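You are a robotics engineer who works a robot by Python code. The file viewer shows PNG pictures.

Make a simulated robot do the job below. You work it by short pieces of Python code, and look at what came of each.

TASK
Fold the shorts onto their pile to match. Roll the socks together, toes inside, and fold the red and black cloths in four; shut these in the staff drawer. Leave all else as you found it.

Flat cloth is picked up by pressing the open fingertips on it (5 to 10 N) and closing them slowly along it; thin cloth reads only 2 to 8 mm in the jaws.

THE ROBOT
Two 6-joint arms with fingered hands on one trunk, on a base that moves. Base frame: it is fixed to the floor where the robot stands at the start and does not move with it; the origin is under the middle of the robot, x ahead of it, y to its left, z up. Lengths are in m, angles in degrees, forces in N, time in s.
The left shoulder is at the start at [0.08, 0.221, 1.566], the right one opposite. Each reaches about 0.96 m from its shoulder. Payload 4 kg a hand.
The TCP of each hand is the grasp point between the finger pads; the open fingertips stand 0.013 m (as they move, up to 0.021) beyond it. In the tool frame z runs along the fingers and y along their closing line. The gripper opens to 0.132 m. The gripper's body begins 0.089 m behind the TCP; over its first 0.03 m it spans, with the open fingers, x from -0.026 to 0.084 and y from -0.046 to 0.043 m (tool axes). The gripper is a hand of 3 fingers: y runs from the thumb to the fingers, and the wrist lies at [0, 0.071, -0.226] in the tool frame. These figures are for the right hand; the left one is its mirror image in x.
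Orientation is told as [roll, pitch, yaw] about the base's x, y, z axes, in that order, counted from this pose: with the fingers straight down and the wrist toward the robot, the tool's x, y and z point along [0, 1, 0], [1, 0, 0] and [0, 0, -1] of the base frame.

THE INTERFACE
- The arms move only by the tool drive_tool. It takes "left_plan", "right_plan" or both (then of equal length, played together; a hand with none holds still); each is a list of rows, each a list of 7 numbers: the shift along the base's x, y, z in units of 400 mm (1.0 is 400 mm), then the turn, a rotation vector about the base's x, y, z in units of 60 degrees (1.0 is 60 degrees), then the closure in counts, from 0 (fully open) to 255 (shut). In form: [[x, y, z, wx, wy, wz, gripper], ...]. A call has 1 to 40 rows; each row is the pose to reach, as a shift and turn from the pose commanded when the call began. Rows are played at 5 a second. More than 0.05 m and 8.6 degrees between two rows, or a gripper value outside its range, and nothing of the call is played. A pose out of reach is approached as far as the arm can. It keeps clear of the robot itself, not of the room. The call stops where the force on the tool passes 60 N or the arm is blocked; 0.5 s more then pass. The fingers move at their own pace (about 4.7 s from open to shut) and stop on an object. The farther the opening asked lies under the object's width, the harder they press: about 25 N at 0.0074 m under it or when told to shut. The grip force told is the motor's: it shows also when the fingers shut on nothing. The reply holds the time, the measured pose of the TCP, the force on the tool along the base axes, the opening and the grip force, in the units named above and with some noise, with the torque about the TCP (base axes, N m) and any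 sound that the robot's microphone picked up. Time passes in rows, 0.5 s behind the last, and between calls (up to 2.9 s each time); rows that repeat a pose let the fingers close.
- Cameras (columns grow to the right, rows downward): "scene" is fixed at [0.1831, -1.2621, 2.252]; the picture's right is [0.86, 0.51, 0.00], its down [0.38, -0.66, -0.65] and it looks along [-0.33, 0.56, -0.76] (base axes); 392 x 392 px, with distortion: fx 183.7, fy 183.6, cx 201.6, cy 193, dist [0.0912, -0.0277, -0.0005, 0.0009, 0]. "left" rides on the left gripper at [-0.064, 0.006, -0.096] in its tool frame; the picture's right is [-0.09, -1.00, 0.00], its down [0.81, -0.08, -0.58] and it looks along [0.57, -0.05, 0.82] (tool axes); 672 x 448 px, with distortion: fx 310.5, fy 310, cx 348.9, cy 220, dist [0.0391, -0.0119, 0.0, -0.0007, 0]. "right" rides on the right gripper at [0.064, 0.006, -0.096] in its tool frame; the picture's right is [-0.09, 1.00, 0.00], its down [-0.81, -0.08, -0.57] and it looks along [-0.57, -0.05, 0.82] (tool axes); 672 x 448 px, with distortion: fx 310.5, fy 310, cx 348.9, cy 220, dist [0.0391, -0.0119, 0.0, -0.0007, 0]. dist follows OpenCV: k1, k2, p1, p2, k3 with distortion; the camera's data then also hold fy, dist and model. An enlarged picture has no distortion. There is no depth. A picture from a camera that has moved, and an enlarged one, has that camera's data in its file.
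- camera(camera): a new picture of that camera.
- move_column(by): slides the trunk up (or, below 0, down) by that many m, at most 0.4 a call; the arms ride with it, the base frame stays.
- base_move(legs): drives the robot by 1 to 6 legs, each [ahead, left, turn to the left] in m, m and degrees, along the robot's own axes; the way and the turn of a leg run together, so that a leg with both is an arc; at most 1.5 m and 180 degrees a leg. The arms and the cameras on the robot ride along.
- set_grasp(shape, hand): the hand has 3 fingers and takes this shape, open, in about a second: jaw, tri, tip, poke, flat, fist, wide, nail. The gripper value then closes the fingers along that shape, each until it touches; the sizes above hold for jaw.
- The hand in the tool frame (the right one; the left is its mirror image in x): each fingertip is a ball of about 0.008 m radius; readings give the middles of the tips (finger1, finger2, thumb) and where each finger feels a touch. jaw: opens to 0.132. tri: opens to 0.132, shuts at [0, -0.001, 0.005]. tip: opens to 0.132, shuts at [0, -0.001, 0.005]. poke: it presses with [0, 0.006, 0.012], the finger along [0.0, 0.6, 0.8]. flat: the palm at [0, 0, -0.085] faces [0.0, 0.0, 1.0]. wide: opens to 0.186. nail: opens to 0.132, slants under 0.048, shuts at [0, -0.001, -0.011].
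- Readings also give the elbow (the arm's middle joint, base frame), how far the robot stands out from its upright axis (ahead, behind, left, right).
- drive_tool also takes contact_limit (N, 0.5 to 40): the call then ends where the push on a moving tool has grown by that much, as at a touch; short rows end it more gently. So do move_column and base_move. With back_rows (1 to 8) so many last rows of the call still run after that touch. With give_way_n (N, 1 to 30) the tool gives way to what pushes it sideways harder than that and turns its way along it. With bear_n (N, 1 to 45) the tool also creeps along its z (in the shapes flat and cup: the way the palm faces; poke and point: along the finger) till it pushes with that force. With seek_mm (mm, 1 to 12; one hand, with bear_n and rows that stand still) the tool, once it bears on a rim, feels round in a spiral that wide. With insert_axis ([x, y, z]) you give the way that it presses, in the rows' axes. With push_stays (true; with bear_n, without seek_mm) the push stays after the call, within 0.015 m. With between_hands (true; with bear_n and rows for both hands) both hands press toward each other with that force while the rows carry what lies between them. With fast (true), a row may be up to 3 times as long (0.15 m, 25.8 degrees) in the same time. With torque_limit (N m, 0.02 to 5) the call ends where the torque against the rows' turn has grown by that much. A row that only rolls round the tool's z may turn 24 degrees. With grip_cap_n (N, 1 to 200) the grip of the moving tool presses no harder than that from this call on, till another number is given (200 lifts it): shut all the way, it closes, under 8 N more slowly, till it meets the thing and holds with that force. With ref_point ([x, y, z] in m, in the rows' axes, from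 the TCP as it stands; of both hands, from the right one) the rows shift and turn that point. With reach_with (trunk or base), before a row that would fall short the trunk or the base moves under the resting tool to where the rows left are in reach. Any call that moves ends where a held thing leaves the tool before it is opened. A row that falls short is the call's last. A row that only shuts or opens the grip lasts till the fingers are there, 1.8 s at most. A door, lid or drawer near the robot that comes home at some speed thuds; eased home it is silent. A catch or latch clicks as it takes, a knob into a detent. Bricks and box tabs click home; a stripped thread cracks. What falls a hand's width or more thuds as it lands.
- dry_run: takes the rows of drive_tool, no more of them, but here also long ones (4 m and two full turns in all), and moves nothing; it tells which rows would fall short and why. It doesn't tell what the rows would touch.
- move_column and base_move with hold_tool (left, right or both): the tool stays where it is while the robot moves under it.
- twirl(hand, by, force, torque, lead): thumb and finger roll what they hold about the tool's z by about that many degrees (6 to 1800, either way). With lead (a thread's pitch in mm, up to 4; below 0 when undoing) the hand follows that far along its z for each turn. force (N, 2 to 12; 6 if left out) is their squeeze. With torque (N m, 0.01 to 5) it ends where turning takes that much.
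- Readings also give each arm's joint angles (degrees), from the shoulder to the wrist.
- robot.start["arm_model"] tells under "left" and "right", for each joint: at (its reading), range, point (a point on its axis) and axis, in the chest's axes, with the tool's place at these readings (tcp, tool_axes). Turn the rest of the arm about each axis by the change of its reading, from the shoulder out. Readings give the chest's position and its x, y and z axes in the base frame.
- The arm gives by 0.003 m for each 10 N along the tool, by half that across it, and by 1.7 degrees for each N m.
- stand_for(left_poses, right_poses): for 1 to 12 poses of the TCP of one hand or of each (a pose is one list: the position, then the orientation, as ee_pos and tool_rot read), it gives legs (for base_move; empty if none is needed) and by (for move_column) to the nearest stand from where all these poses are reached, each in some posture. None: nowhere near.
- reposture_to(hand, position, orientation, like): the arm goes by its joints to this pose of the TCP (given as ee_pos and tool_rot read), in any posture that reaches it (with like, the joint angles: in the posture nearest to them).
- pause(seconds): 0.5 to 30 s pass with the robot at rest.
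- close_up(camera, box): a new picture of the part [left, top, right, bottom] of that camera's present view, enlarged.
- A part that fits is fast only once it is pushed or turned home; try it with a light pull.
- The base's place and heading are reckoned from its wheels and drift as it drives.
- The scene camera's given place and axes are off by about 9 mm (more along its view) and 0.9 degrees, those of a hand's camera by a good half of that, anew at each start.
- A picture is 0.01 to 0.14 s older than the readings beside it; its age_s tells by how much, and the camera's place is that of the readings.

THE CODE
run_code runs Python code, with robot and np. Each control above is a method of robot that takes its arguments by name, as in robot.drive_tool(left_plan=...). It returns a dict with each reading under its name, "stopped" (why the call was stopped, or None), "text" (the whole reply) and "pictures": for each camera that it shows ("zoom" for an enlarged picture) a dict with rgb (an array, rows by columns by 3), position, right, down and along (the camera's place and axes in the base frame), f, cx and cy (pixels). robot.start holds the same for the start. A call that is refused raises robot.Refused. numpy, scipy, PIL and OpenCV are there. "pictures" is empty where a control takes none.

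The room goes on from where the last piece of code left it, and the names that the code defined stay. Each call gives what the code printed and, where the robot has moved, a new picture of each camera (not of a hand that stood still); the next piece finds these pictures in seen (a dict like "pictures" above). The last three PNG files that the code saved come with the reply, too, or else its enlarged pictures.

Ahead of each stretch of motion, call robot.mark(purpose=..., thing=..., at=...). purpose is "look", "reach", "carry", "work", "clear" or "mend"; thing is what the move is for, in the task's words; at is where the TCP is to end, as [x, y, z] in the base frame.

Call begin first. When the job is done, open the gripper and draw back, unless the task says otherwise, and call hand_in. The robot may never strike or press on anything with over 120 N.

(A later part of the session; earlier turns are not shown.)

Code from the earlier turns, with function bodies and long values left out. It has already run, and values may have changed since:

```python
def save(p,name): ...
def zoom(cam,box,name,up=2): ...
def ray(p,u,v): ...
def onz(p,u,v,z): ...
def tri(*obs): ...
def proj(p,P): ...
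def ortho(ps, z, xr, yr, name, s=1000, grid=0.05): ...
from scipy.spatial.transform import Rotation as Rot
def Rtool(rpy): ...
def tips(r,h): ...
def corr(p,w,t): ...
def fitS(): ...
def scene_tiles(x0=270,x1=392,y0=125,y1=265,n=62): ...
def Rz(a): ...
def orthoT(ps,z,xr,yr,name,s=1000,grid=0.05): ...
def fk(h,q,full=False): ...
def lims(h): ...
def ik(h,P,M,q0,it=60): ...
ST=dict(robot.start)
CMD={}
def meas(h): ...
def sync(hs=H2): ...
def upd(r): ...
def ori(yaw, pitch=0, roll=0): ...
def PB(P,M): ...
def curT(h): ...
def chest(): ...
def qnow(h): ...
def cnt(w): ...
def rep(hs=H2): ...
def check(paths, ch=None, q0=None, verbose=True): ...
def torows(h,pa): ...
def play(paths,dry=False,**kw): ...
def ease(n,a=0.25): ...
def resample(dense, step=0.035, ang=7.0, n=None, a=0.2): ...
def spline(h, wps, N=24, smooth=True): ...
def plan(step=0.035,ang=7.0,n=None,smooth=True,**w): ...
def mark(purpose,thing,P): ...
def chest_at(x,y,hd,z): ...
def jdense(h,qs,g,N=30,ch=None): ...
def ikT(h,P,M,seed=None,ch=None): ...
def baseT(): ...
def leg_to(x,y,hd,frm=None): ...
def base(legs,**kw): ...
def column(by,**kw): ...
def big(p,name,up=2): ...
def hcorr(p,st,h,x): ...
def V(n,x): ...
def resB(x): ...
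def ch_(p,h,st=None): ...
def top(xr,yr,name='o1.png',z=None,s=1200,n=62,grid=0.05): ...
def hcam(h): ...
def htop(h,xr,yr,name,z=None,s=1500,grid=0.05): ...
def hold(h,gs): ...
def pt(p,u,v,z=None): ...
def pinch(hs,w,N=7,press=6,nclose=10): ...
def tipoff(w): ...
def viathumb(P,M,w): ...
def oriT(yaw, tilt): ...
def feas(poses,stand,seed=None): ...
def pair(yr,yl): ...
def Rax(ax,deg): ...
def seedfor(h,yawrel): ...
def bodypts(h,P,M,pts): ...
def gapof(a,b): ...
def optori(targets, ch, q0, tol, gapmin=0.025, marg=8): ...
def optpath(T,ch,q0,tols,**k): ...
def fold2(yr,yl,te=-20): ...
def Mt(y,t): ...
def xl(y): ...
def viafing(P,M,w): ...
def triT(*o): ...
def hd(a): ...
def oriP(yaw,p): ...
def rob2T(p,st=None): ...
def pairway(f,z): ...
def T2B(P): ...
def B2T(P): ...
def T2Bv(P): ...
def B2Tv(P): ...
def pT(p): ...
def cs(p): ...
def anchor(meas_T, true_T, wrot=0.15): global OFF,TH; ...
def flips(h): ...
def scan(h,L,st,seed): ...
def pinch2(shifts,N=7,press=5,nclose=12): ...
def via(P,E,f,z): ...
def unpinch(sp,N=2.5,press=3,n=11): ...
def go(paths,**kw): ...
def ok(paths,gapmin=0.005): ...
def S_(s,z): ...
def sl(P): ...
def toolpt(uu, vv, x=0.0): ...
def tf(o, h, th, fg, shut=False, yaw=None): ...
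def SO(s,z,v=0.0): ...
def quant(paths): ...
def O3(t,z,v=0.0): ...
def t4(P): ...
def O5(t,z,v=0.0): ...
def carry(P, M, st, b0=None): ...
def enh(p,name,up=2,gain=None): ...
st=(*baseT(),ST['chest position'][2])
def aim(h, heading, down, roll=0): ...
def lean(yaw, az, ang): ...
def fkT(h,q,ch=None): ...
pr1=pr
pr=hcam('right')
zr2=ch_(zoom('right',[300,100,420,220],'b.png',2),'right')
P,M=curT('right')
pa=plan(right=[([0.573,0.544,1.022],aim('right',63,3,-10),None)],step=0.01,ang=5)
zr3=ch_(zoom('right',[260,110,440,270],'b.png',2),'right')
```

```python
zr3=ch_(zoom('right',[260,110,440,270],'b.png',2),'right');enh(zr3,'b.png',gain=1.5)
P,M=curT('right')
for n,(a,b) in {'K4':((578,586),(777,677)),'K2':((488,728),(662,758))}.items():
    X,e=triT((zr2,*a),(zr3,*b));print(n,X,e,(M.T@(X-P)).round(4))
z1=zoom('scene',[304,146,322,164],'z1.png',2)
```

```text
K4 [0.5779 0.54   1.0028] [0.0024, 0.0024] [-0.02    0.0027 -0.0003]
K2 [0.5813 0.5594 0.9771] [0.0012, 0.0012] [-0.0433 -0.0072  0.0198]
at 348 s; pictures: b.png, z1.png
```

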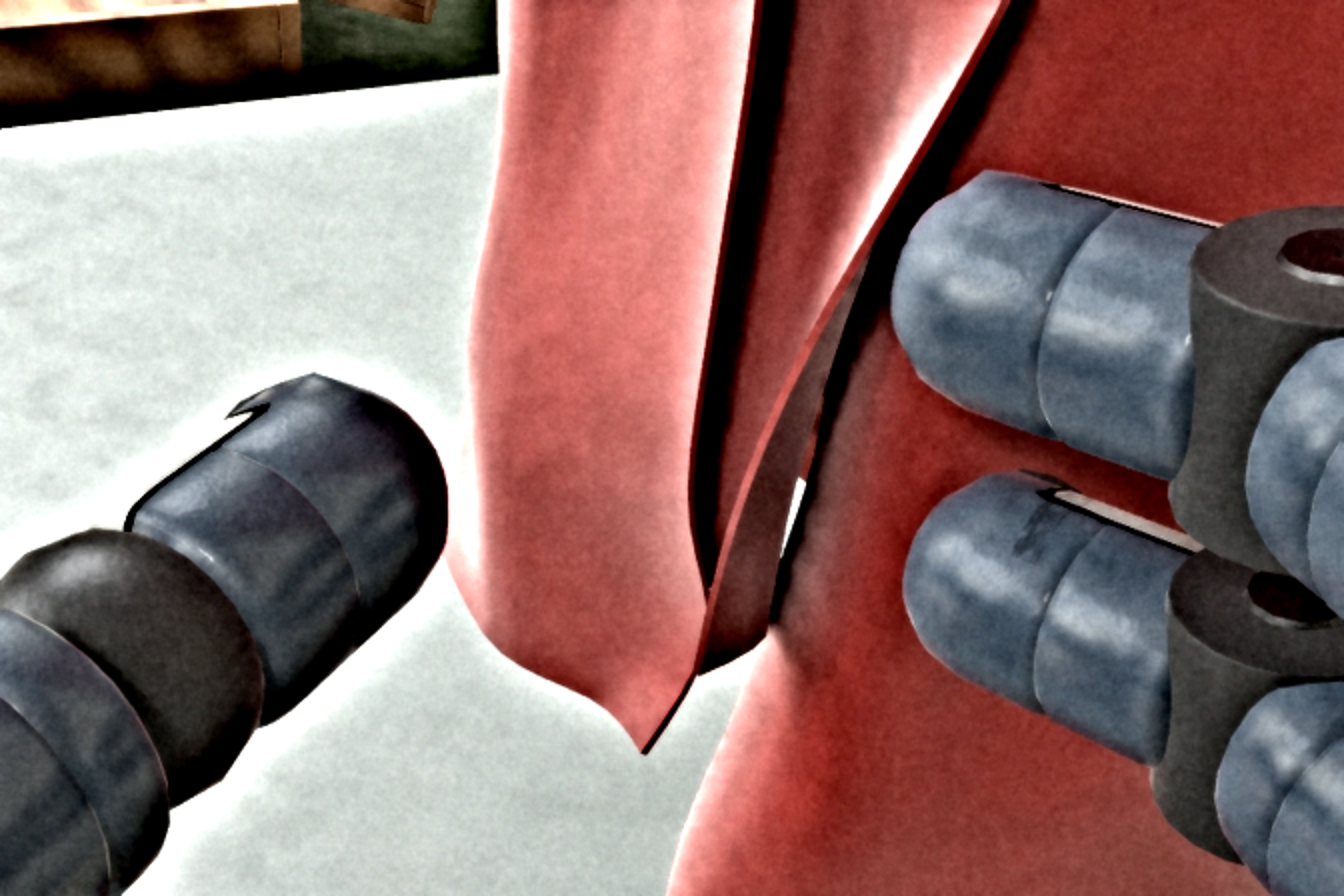

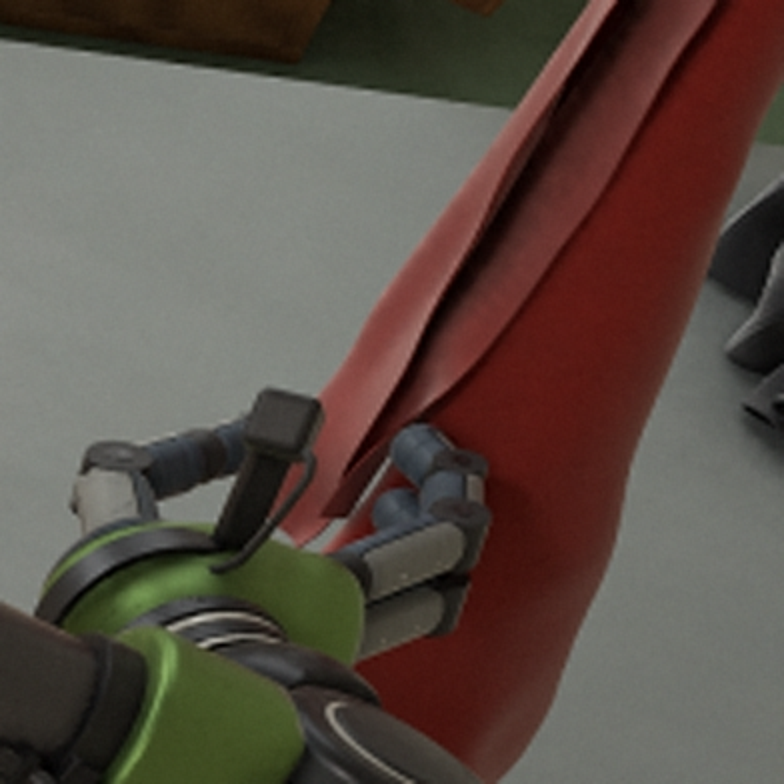

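```python
P,M=curT('right');zt=M[:,2];xt=M[:,0]
mark('work','red cloth (take second corner)',P+zt*0.016)
rows=[(P+zt*a+xt*b,g) for a,b,g in [(0.004,-0.002,cnt(0.028)),(0.008,-0.004,cnt(0.023)),(0.012,-0.005,cnt(0.018)),(0.014,-0.006,cnt(0.012)),(0.015,-0.006,255),(0.015,-0.006,255),(0.015,-0.006,255)]]
go({'right':[(T2B(p),CMD['right'][1],g) for p,g in rows]})
rep(['right']);print(ST['right_fingertips']);zr3=ch_(zoom('right',[260,110,440,270],'b.png',2),'right');enh(zr3,'b.png',gain=1.5)
```

```text
t 350.2 stopped: None base [-0.0964, 0.5656, 15.7] chest z 1.5503
  right T [0.5798 0.5564 1.0161] rot [86.8, -10.0, -11.3] F [-0.5, 0.1, -0.7] open 0.0 gf 24.0 q [   2.3    9.8   61.6   76.7 -100.9  -26.9]
[[0.0122, 0.0043, 0.0053], [-0.0122, 0.0031, 0.0066], [-0.0008, -0.0038, 0.005]]
at 350 s; pictures: scene, right, b.png
```

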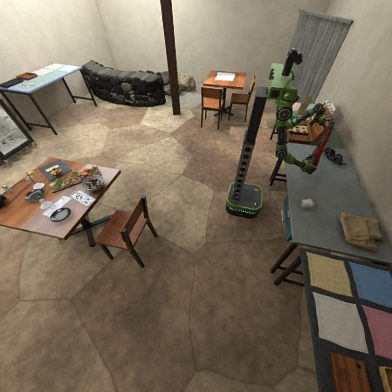

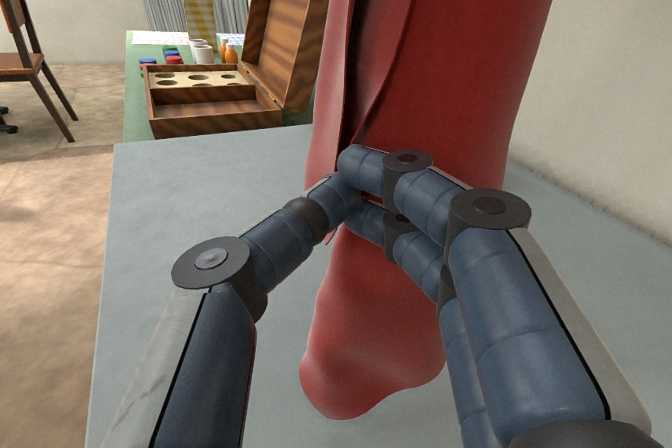

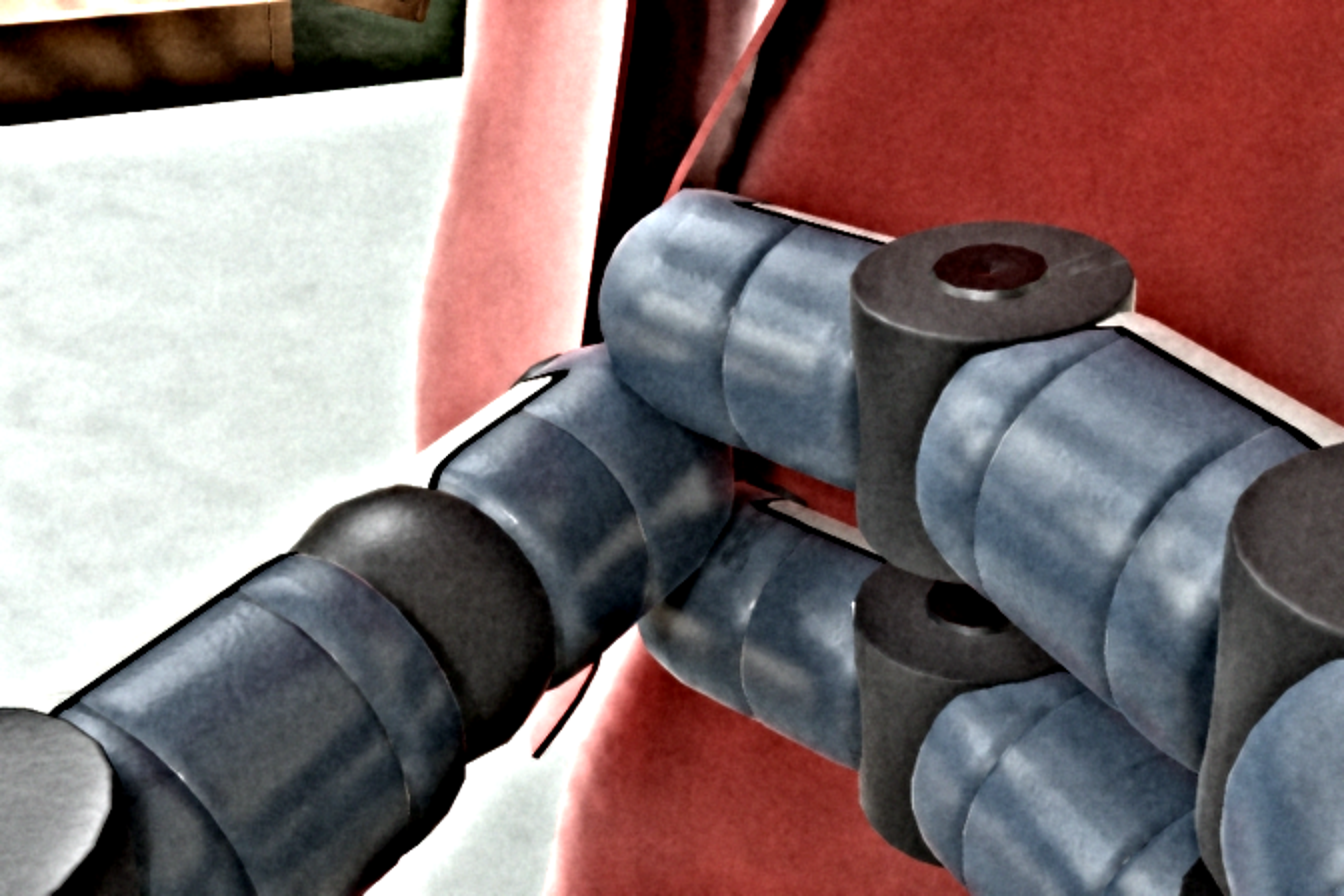

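```python
mark('mend','red cloth (second corner)',[0.535,0.50,1.01])
pa=quant(plan(right=[([0.560,0.523,1.014],aim('right',56,3,-6),cnt(0.012)),([0.532,0.502,1.010],aim('right',42,3,0),cnt(0.024))],step=0.015,ang=5));check(pa);go(pa)
rep(['right'])
```

```text
right n 7 maxerr 0.0001 bad [] margin [ 99.  58.  59.  76.  14. 145.] maxdq 3 wall 0.620 low 0.962 qend [  8.  -8.  79.  88. -89. -18.]
t 352.3 stopped: None base [-0.0964, 0.5656, 15.7] chest z 1.5503
  right T [0.5309 0.502  1.0109] rot [86.9, 0.1, -32.4] F [-0.5, 0.5, -0.6] open 0.0234 gf 0.2 q [  8.5  -8.9  79.3  87.6 -89.9 -17.6]
at 352 s; pictures: scene, right
```

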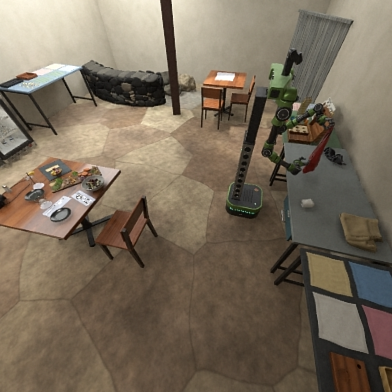

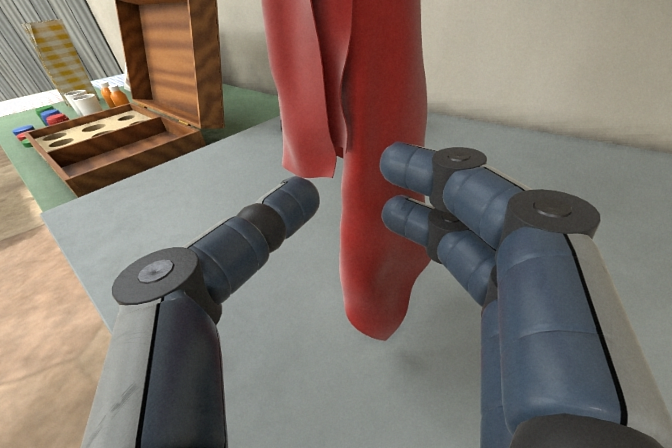

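```python
zr4=ch_(zoom('right',[250,60,460,240],'b.png',2),'right');enh(zr4,'b.png',gain=1.4)
z1=zoom('scene',[304,146,322,164],'z1.png',2);zs=cs(z1)
```

```text
at 353 s; pictures: b.png, z1.png
```

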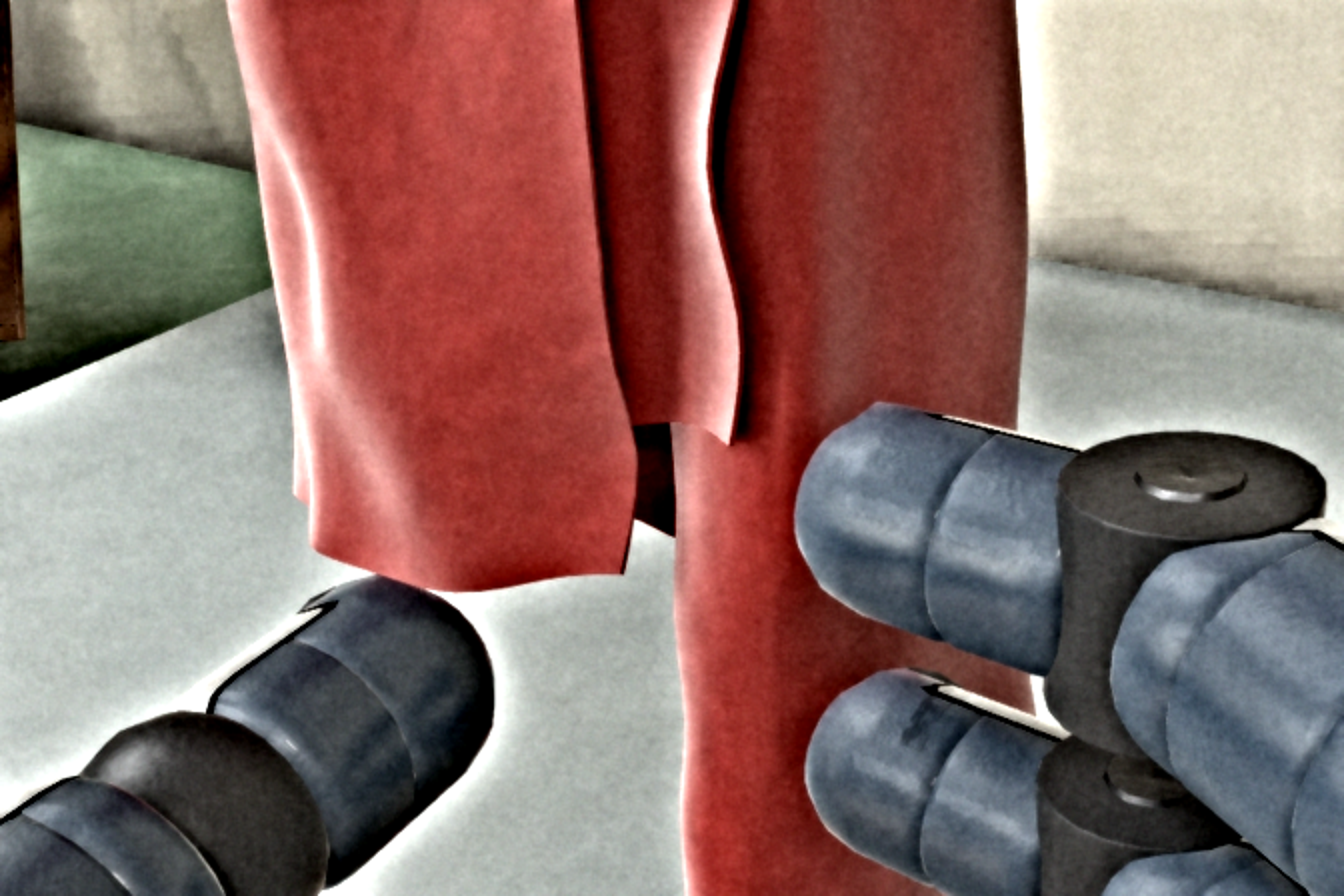

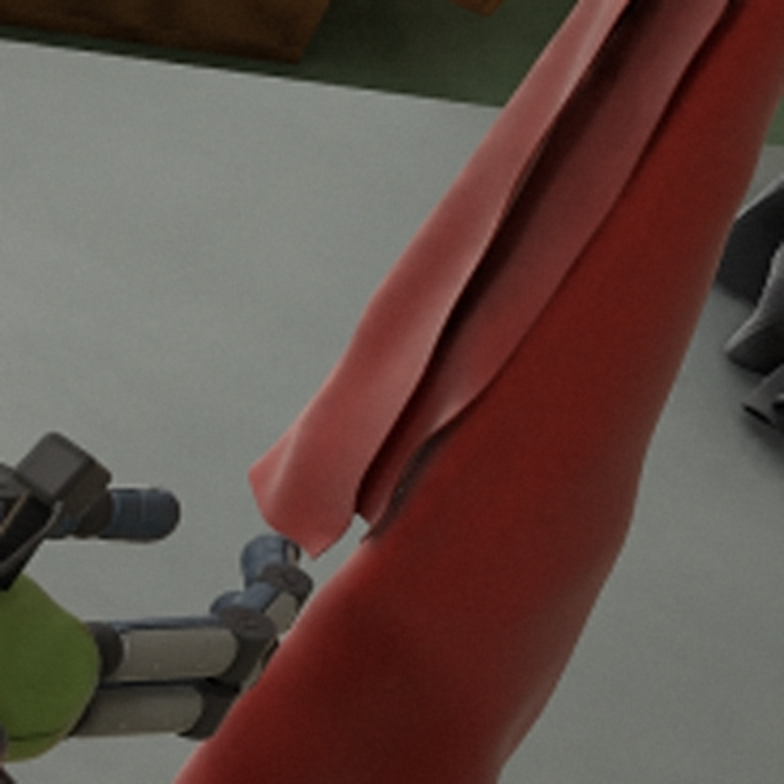

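```python
zr4=ch_(zoom('right',[250,60,460,240],'b.png',2),'right');enh(zr4,'b.png',gain=1.4)
z1=zoom('scene',[307,151,319,163],'z1.png',2);zs2=cs(z1);enh(z1,'z1.png',gain=1.5)
for n,(a,b) in {'K4':((367,540),(731,445)),'K2':((316,558),(622,574)),'left':((250,478),(296,495))}.items():
    X,e=triT((zs,*a),(zr4,*b));print(n,X,e)
# project the right fingertips into the scene zoom as a check of the frames
print([np.round(np.array(proj(zs,t[None])).ravel()*2) for t in tips(ST,'right')])
```

```text
K4 [0.5971 0.5506 0.9914] [0.0024, 0.0024]
K2 [0.5923 0.5679 0.9695] [0.0023, 0.0023]
left [0.5758 0.6139 0.9721] [0.0038, 0.0038]
[array([274., 560.]), array([235., 620.]), array([148., 523.])]
at 353 s; pictures: b.png, z1.png
```

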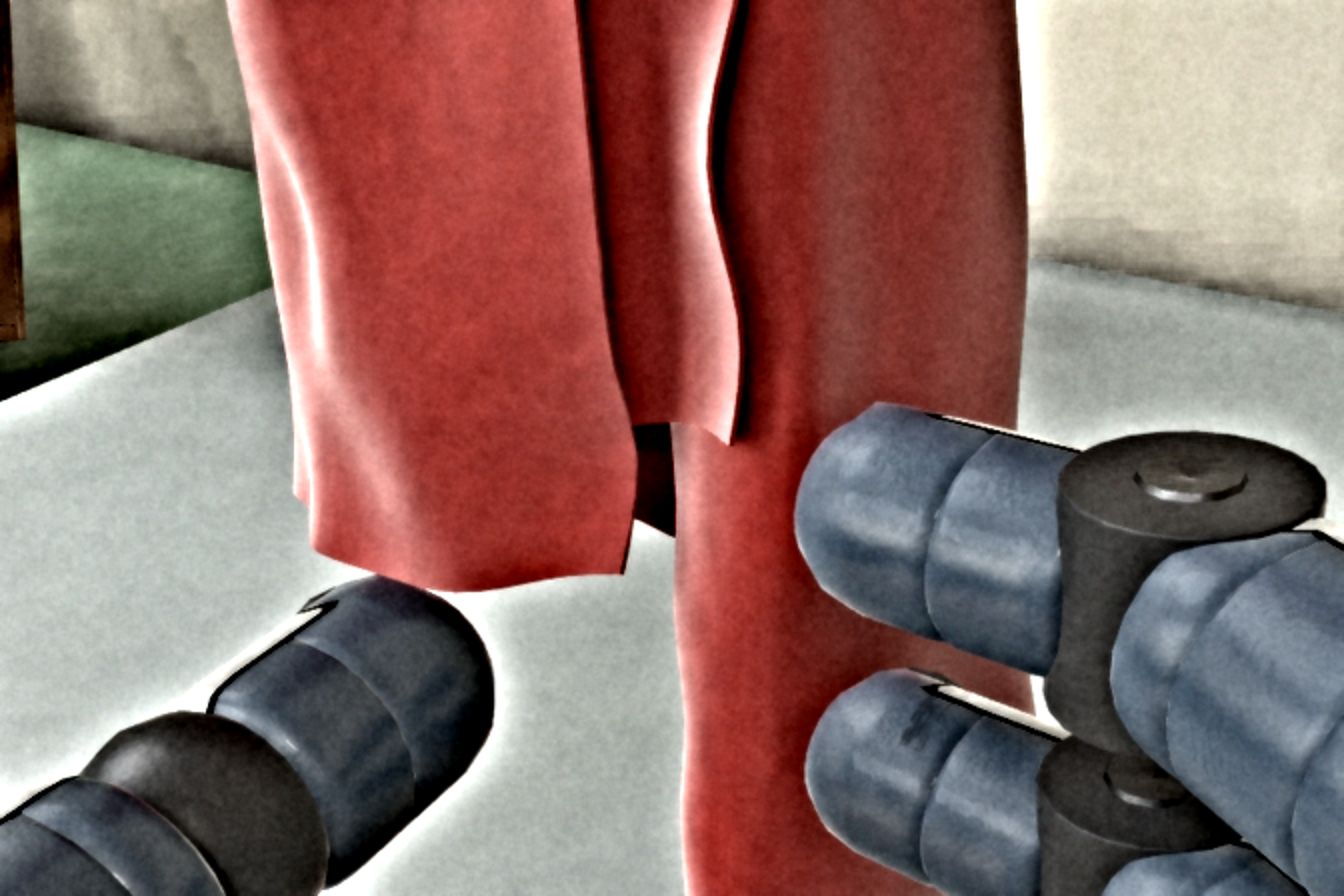

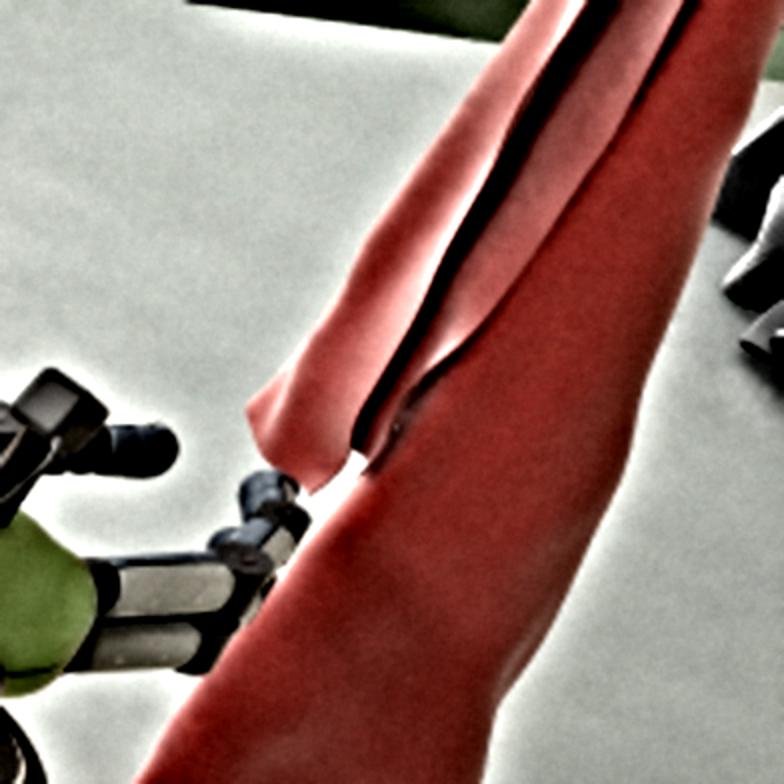

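```python
def RF(F,hh,w,dn=3,rl=0):
    M=aim('right',hh,dn,rl);return (viafing(F,M,w),M,cnt(w))
mark('reach','red cloth (second corner)',[0.585,0.588,0.997])
print(scan('right',[RF(F,hh,0.045)[:2] for F,hh in [([0.579,0.534,0.997],60),([0.604,0.573,0.997],67),([0.597,0.587,0.997],70)]],st,qnow('right')))
pa=quant(plan(right=[RF([0.579,0.534,0.998],60,0.045)],step=0.012,ang=5));check(pa);go(pa)
rep(['right']);zr5=ch_(zoom('right',[260,80,470,260],'b.png',2),'right');enh(zr5,'b.png',gain=1.4)
```

```text
[12, 11, 10]
right n 5 maxerr 0.0000 bad [] margin [ 99.  60.  58.  77.  13. 149.] maxdq 5 wall 0.591 low 0.950 qend [   4.    6.   60.   82. -102.  -23.]
t 354.7 stopped: None base [-0.0964, 0.5656, 15.7] chest z 1.5503
  right T [0.5492 0.5449 0.9983] rot [87.0, 0.1, -14.6] F [-0.9, -0.3, -0.8] open 0.0436 gf 0.0 q [   4.1    5.4   61.3   82.3 -102.   -22.5]
at 355 s; pictures: scene, right, b.png
```

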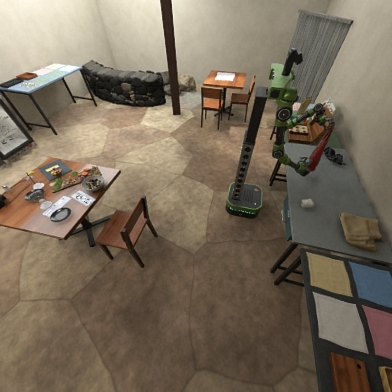

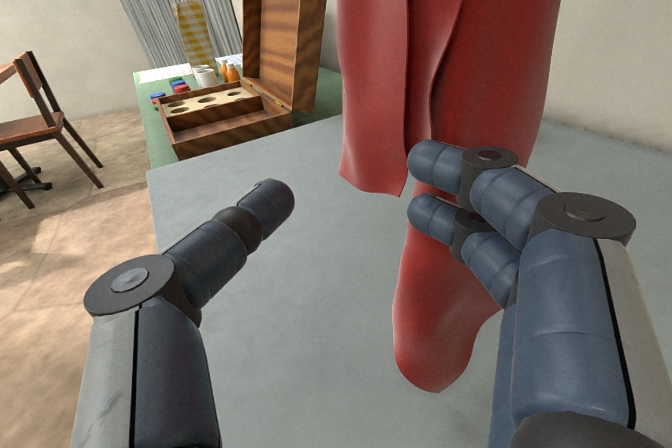

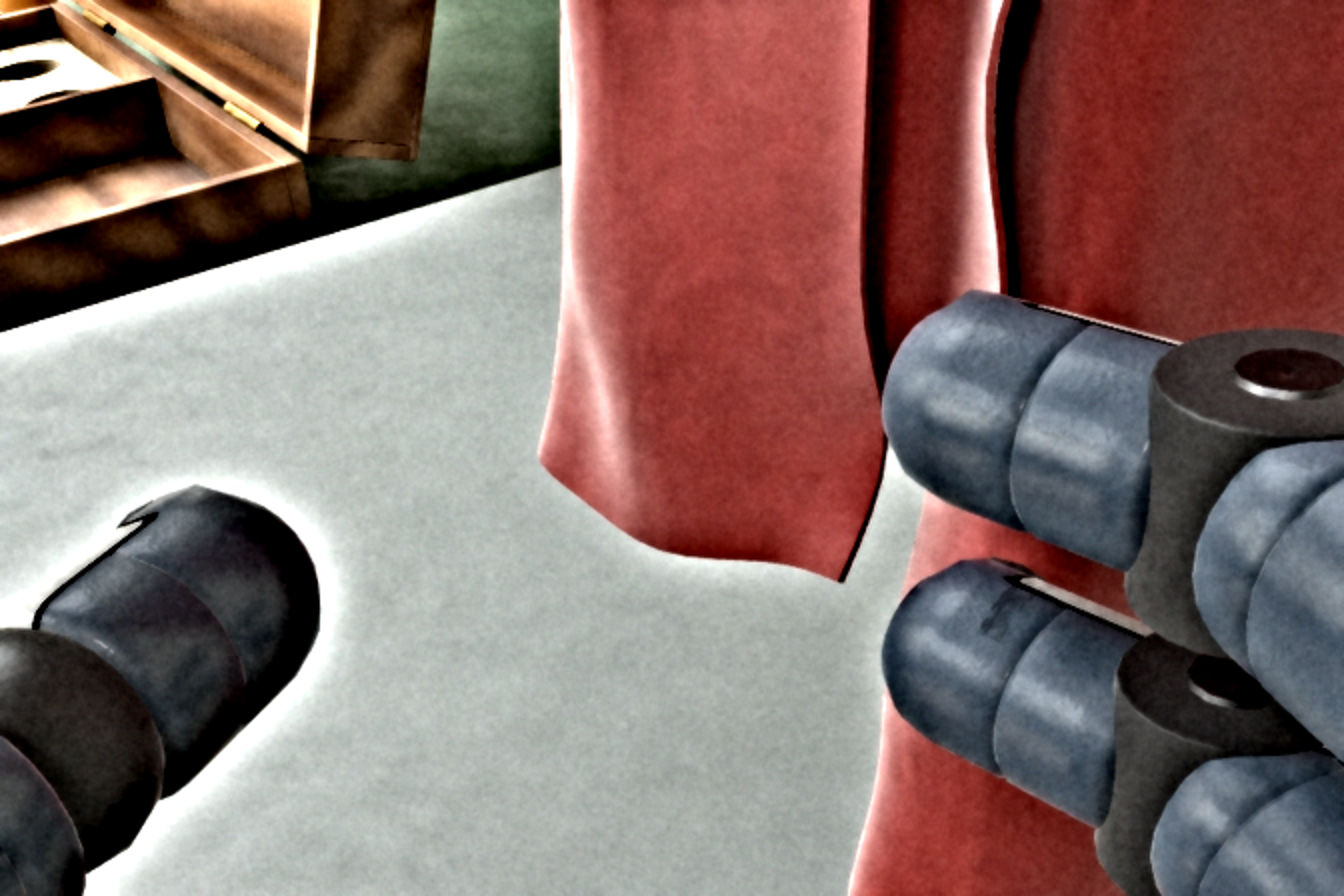

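```python
zr5=ch_(zoom('right',[260,80,470,260],'b.png',2),'right');enh(zr5,'b.png',gain=1.4)
print('K2',triT((zr4,622,574),(zr5,843,581)),'left',triT((zr4,313,547),(zr5,540,460)),'kink',triT((zr4,637,460),(zr5,886,440)))
print([B2T(t).round(4) for t in tips(ST,'right')])
```

```text
K2 (array([0.5799, 0.5545, 0.9778]), [0.0004, 0.0004]) left (array([0.5851, 0.6329, 0.9553]), [0.0002, 0.0002]) kink (array([0.5844, 0.5539, 0.992 ]), [0.0004, 0.0004])
[array([0.5772, 0.5346, 1.0102]), array([0.5778, 0.5349, 0.986 ]), array([0.5236, 0.5644, 0.998 ])]
at 355 s; pictures: b.png
```

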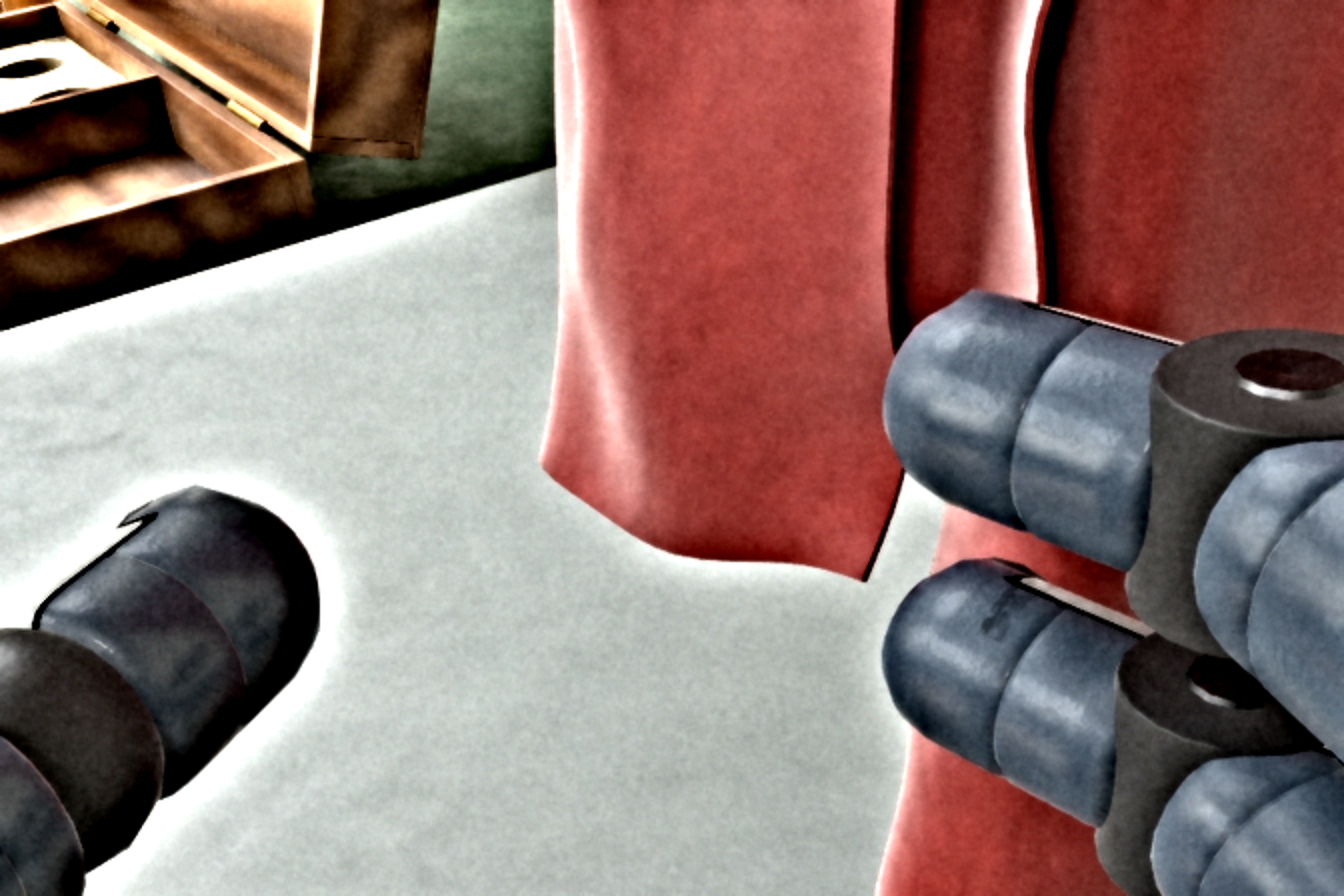

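```python
pa=quant(plan(right=[RF([0.594,0.549,0.998],56,0.052),RF([0.607,0.566,0.998],55,0.058)],step=0.008,ang=4));check(pa);go(pa)
rep(['right']);zr6=ch_(zoom('right',[260,80,470,260],'b.png',2),'right');enh(zr6,'b.png',gain=1.4)
z1=zoom('scene',[307,149,323,165],'z1.png',2)
```

```text
right n 7 maxerr 0.0001 bad [] margin [104.  71.  58.  77.  14. 150.] maxdq 2 wall 0.610 low 0.950 qend [ -3.   7.  60.  87. -91. -22.]
t 356.8 stopped: None base [-0.0964, 0.5656, 15.7] chest z 1.5503
  right T [0.572  0.5828 0.9989] rot [86.8, 0.3, -19.6] F [-0.4, -0.7, -0.8] open 0.0574 gf 0.0 q [ -2.5   5.8  61.1  86.9 -91.4 -21. ]
at 358 s; pictures: scene, right, b.png, z1.png
```

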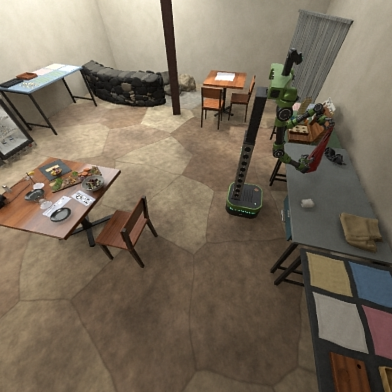

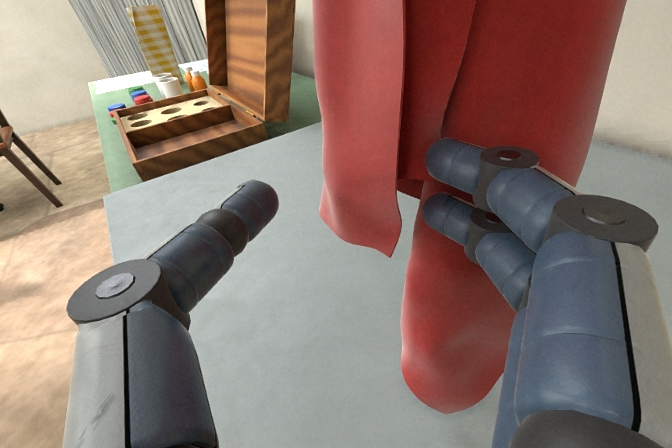

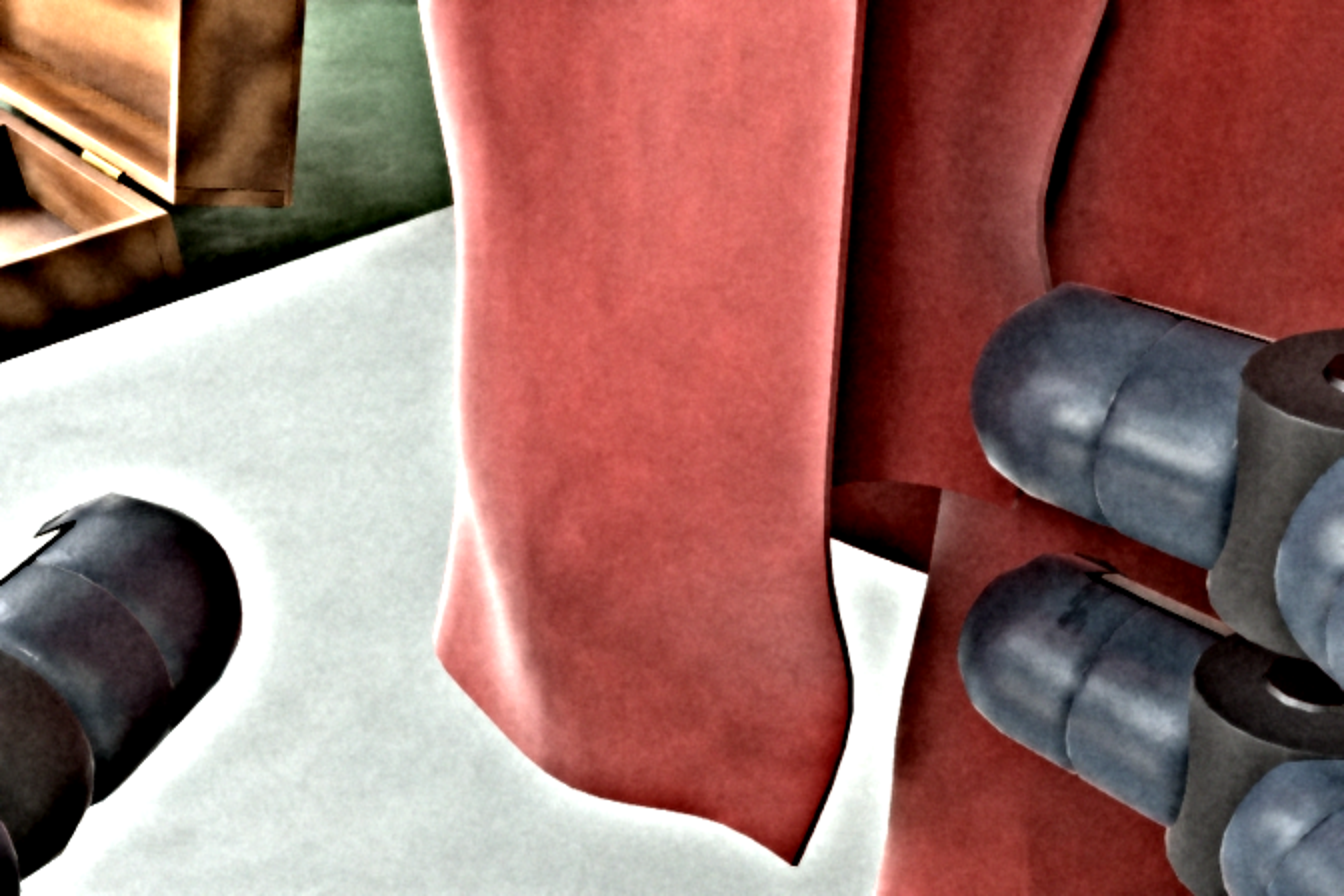

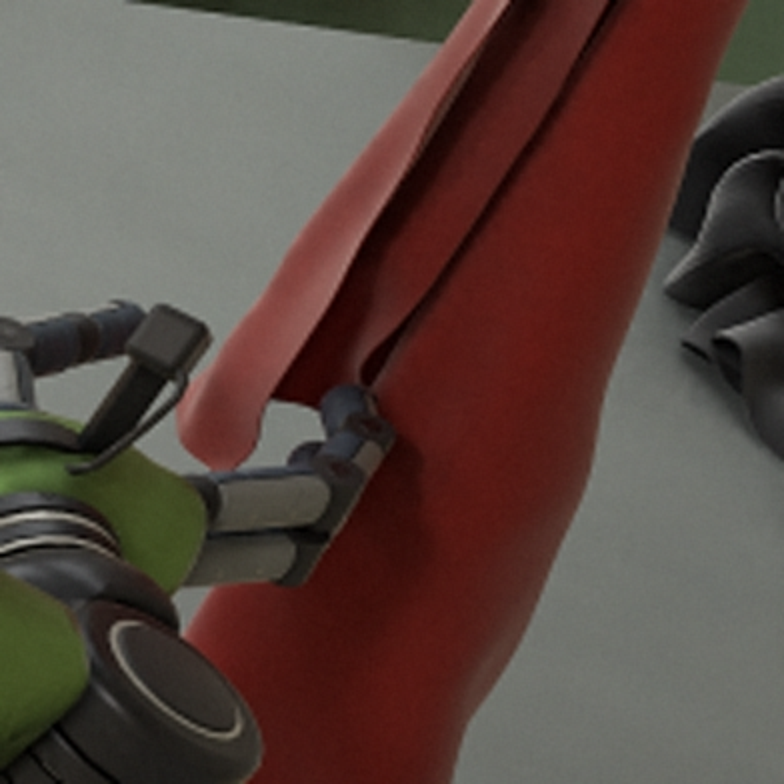

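```python
P,M=curT('right')
for zz in (0.972,0.977):
    Q=pt(zr6,795,863,zz);print(zz,Q,(M.T@(Q-P)).round(4), (M.T@(pt(zr6,570,785,zz-0.004)-P)).round(4),(M.T@(pt(zr6,440,655,zz-0.008)-P)).round(4))
```

```text
0.972 [0.579  0.5683 0.972 ] [-0.0267  0.0132 -0.0078] [-0.0298 -0.0065  0.0092] [-0.0323 -0.0218  0.0376]
0.977 [0.5757 0.5644 0.977 ] [-0.022   0.0128 -0.0131] [-0.0251 -0.0059  0.0033] [-0.0277 -0.0204  0.0305]
at 358 s; pictures: none, as the robot has not moved
```

```python
xt,yt,zt=M.T
mark('work','red cloth (take second corner)',P+zt*0.008)
rows=[(P+zt*a+xt*b+yt*c,g) for a,b,c,g in [(0.003,-0.001,0,cnt(0.052)),(0.006,-0.002,-0.001,cnt(0.046)),(0.008,-0.003,-0.002,cnt(0.040)),(0.009,-0.003,-0.003,cnt(0.034)),(0.009,-0.003,-0.004,cnt(0.028)),(0.009,-0.003,-0.005,cnt(0.022)),(0.009,-0.003,-0.005,cnt(0.016)),(0.009,-0.003,-0.005,255),(0.009,-0.003,-0.005,255),(0.009,-0.003,-0.005,255)]]
go({'right':[(T2B(p),CMD['right'][1],g) for p,g in rows]})
rep(['right']);print(ST['right_fingertips']);zr7=ch_(zoom('right',[260,110,440,270],'b.png',2),'right');enh(zr7,'b.png',gain=1.5)
```

```text
t 361.7 stopped: None base [-0.0964, 0.5656, 15.7] chest z 1.5503
  right T [0.5734 0.5936 0.9955] rot [86.8, 0.3, -19.6] F [-0.7, -0.4, -0.2] open 0.0 gf 25.1 q [ -4.1   6.5  59.6  87.6 -89.9 -21.8]
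[[0.0123, 0.003, 0.0051], [-0.0116, 0.004, 0.006], [-0.0007, -0.0055, 0.0032]]
at 362 s; pictures: scene, right, b.png
```

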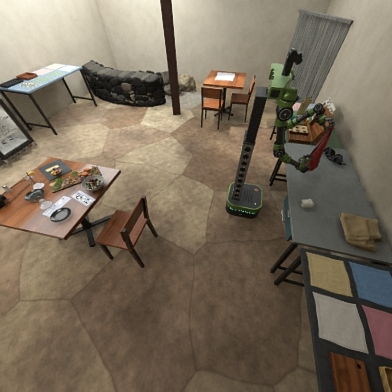

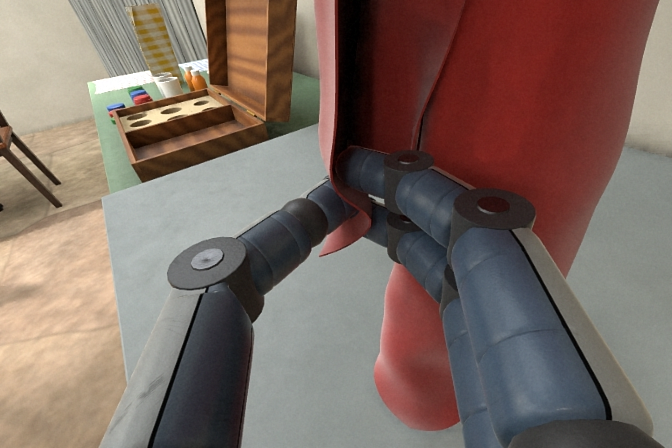

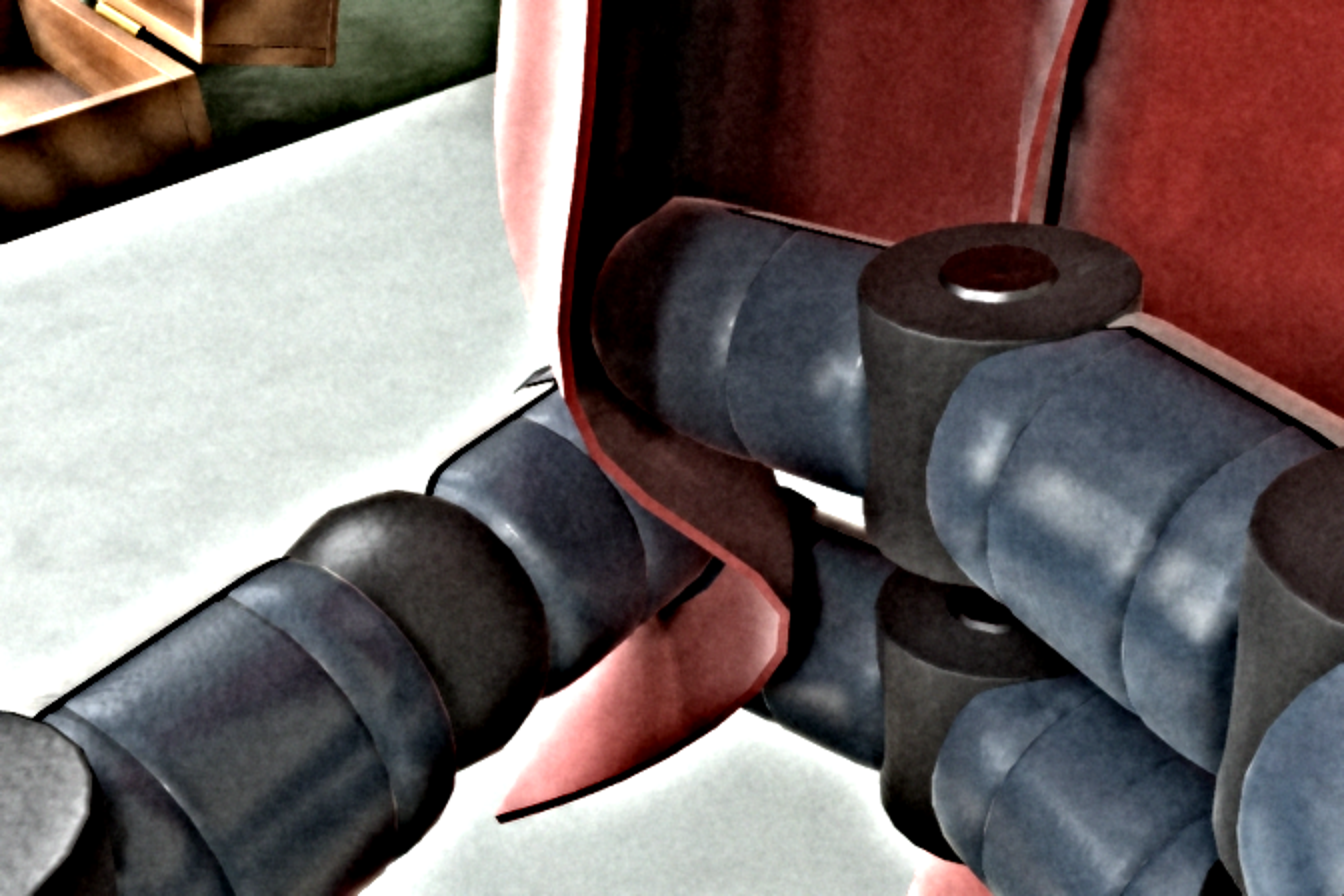

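```python
st=(*baseT(),ST['chest position'][2])
pts=[(0.62,1.24),(0.50,1.22),(0.58,1.12),(0.70,0.99),(0.60,0.97),(0.52,0.88),(0.49,0.82)]
for y in (135,150,165,180):
    print('L',y,[[scan('left',[([x,0.70,z],lean(y,0,t))],st,np.array([-10,10,110,20,-60,140.]))[0] for t in (10,30,45)] for x,z in pts])
for y in (-30,0,30):
    print('R',y,[[scan('right',[([x,0.35,z],lean(y,0,t))],st,np.array([0,0,100,0,-90,0.]))[0] for t in (30,45,60,75)] for x,z in pts])
```

```text
L 135 [[17, 16, 14], [6, -2, 0], [28, 22, 23], [42, 60, 62], [41, 47, 51], [49, 48, 41], [55, 49, 19]]
L 150 [[9, 15, 14], [5, -5, 0], [13, 20, 23], [23, 37, 63], [21, 35, 52], [26, 48, -2], [32, -83, 9]]
L 165 [[-10, -3, -3], [-20, -23, -53], [-10, -13, -41], [1, 2, 37], [-4, -20, 47], [-18, -177, 24], [-31, 39, 19]]
L 180 [[-59, -71, -99], [-69, -97, -155], [-75, -108, -184], [-82, -138, -305], [-95, -175, -347], [-137, -313, 34], [-181, -401, 23]]
R -30 [[-179, -91, 1, 13], [-220, -104, -11, -1], [-81, 2, 21, 22], [12, 26, 44, 62], [9, 26, 45, 51], [22, 40, 47, 46], [32, 50, 48, 48]]
R 0 [[-277, -140, -19, 12], [-298, -144, -13, -13], [-122, -15, 18, 21], [8, 22, 41, 60], [5, 22, 43, 49], [19, 38, 47, 45], [29, 49, 47, 47]]
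R 30 [[-184, -95, 1, 13], [-227, -110, -8, 0], [-85, 1, 21, 23], [11, 25, 43, 62], [9, 25, 44, 51], [21, 39, 47, 46], [31, 49, 48, 48]]
at 362 s; pictures: none, as the robot has not moved
```

```python
from scipy.spatial.transform import Slerp
def slerp(A,B,f): return Rot.from_rotvec(Rot.from_matrix(B@A.T).as_rotvec()*f).as_matrix()@A
PR0,MR0=curT('right');MR1=lean(0,0,76)
Ls=[([0.625,0.61,1.340],lean(-14,-45,85)),([0.64,0.645,1.320],lean(35,-20,68)),([0.645,0.68,1.285],lean(85,-10,46)),([0.64,0.70,1.25],lean(135,0,25))]
wl=[];wr=[]
for (P,M),ph,dx,f in zip(Ls,(12,36,65,90),(-0.05,-0.05,-0.025,0),(0.15,0.45,0.78,1)):
    P=np.array(P);r_=np.sqrt(0.347**2-dx**2);Q=P+[dx,-r_*np.sin(np.radians(ph)),-r_*np.cos(np.radians(ph))]
    wl.append((P,M,255));wr.append((Q,slerp(MR0,MR1,f),255));print(Q.round(3))
pa=plan(left=wl,right=wr,step=0.03,ang=7.8);check(pa)
print(max(np.linalg.norm(a[0]-b[0]) for a,b in zip(pa['left'],pa['right'])))
```

```text
[0.575 0.539 1.004]
[0.59  0.443 1.042]
[0.62  0.366 1.139]
[0.64  0.353 1.25 ]
left n 28 maxerr 0.0000 bad [] margin [102.  77.  17. 113.   9.  29.] maxdq 8 wall 0.669 low 1.125 qend [ -5.  14. 126.  23. -84. 143.]
right n 28 maxerr 0.0001 bad [] margin [ 97.  58.  15.  77.  19. 150.] maxdq 5 wall 0.657 low 0.950 qend [ -2.  -1. 132.  -1. -96.   2.]
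 arm gap 0.227
0.35175186964095184
at 362 s; pictures: none, as the robot has not moved
```

```python
mark('work','red cloth (spread it)',[0.64,0.53,1.25])
go(pa);rep()
z1=zoom('scene',[285,122,350,187],'z1.png',2)
pl=hcam('left');big(pl,'a.png')
```

```text
t 368.0 stopped: None base [-0.0964, 0.5656, 15.7] chest z 1.5503
  left T [0.6386 0.6987 1.2507] rot [-18.3, 17.6, 147.6] F [1.9, -1.8, -0.2] open 0.0056 gf 24.6 q [ -5.2  13.7 126.8  22.9 -83.6 143.1]
  right T [0.6388 0.3524 1.25  ] rot [1.2, -75.9, 14.1] F [1.0, 0.6, -0.7] open 0.0 gf 25.2 q [ -2.1  -1.1 132.9  -1.1 -95.8   1.9]
at 368 s; pictures: scene, right, left, z1.png, a.png
```

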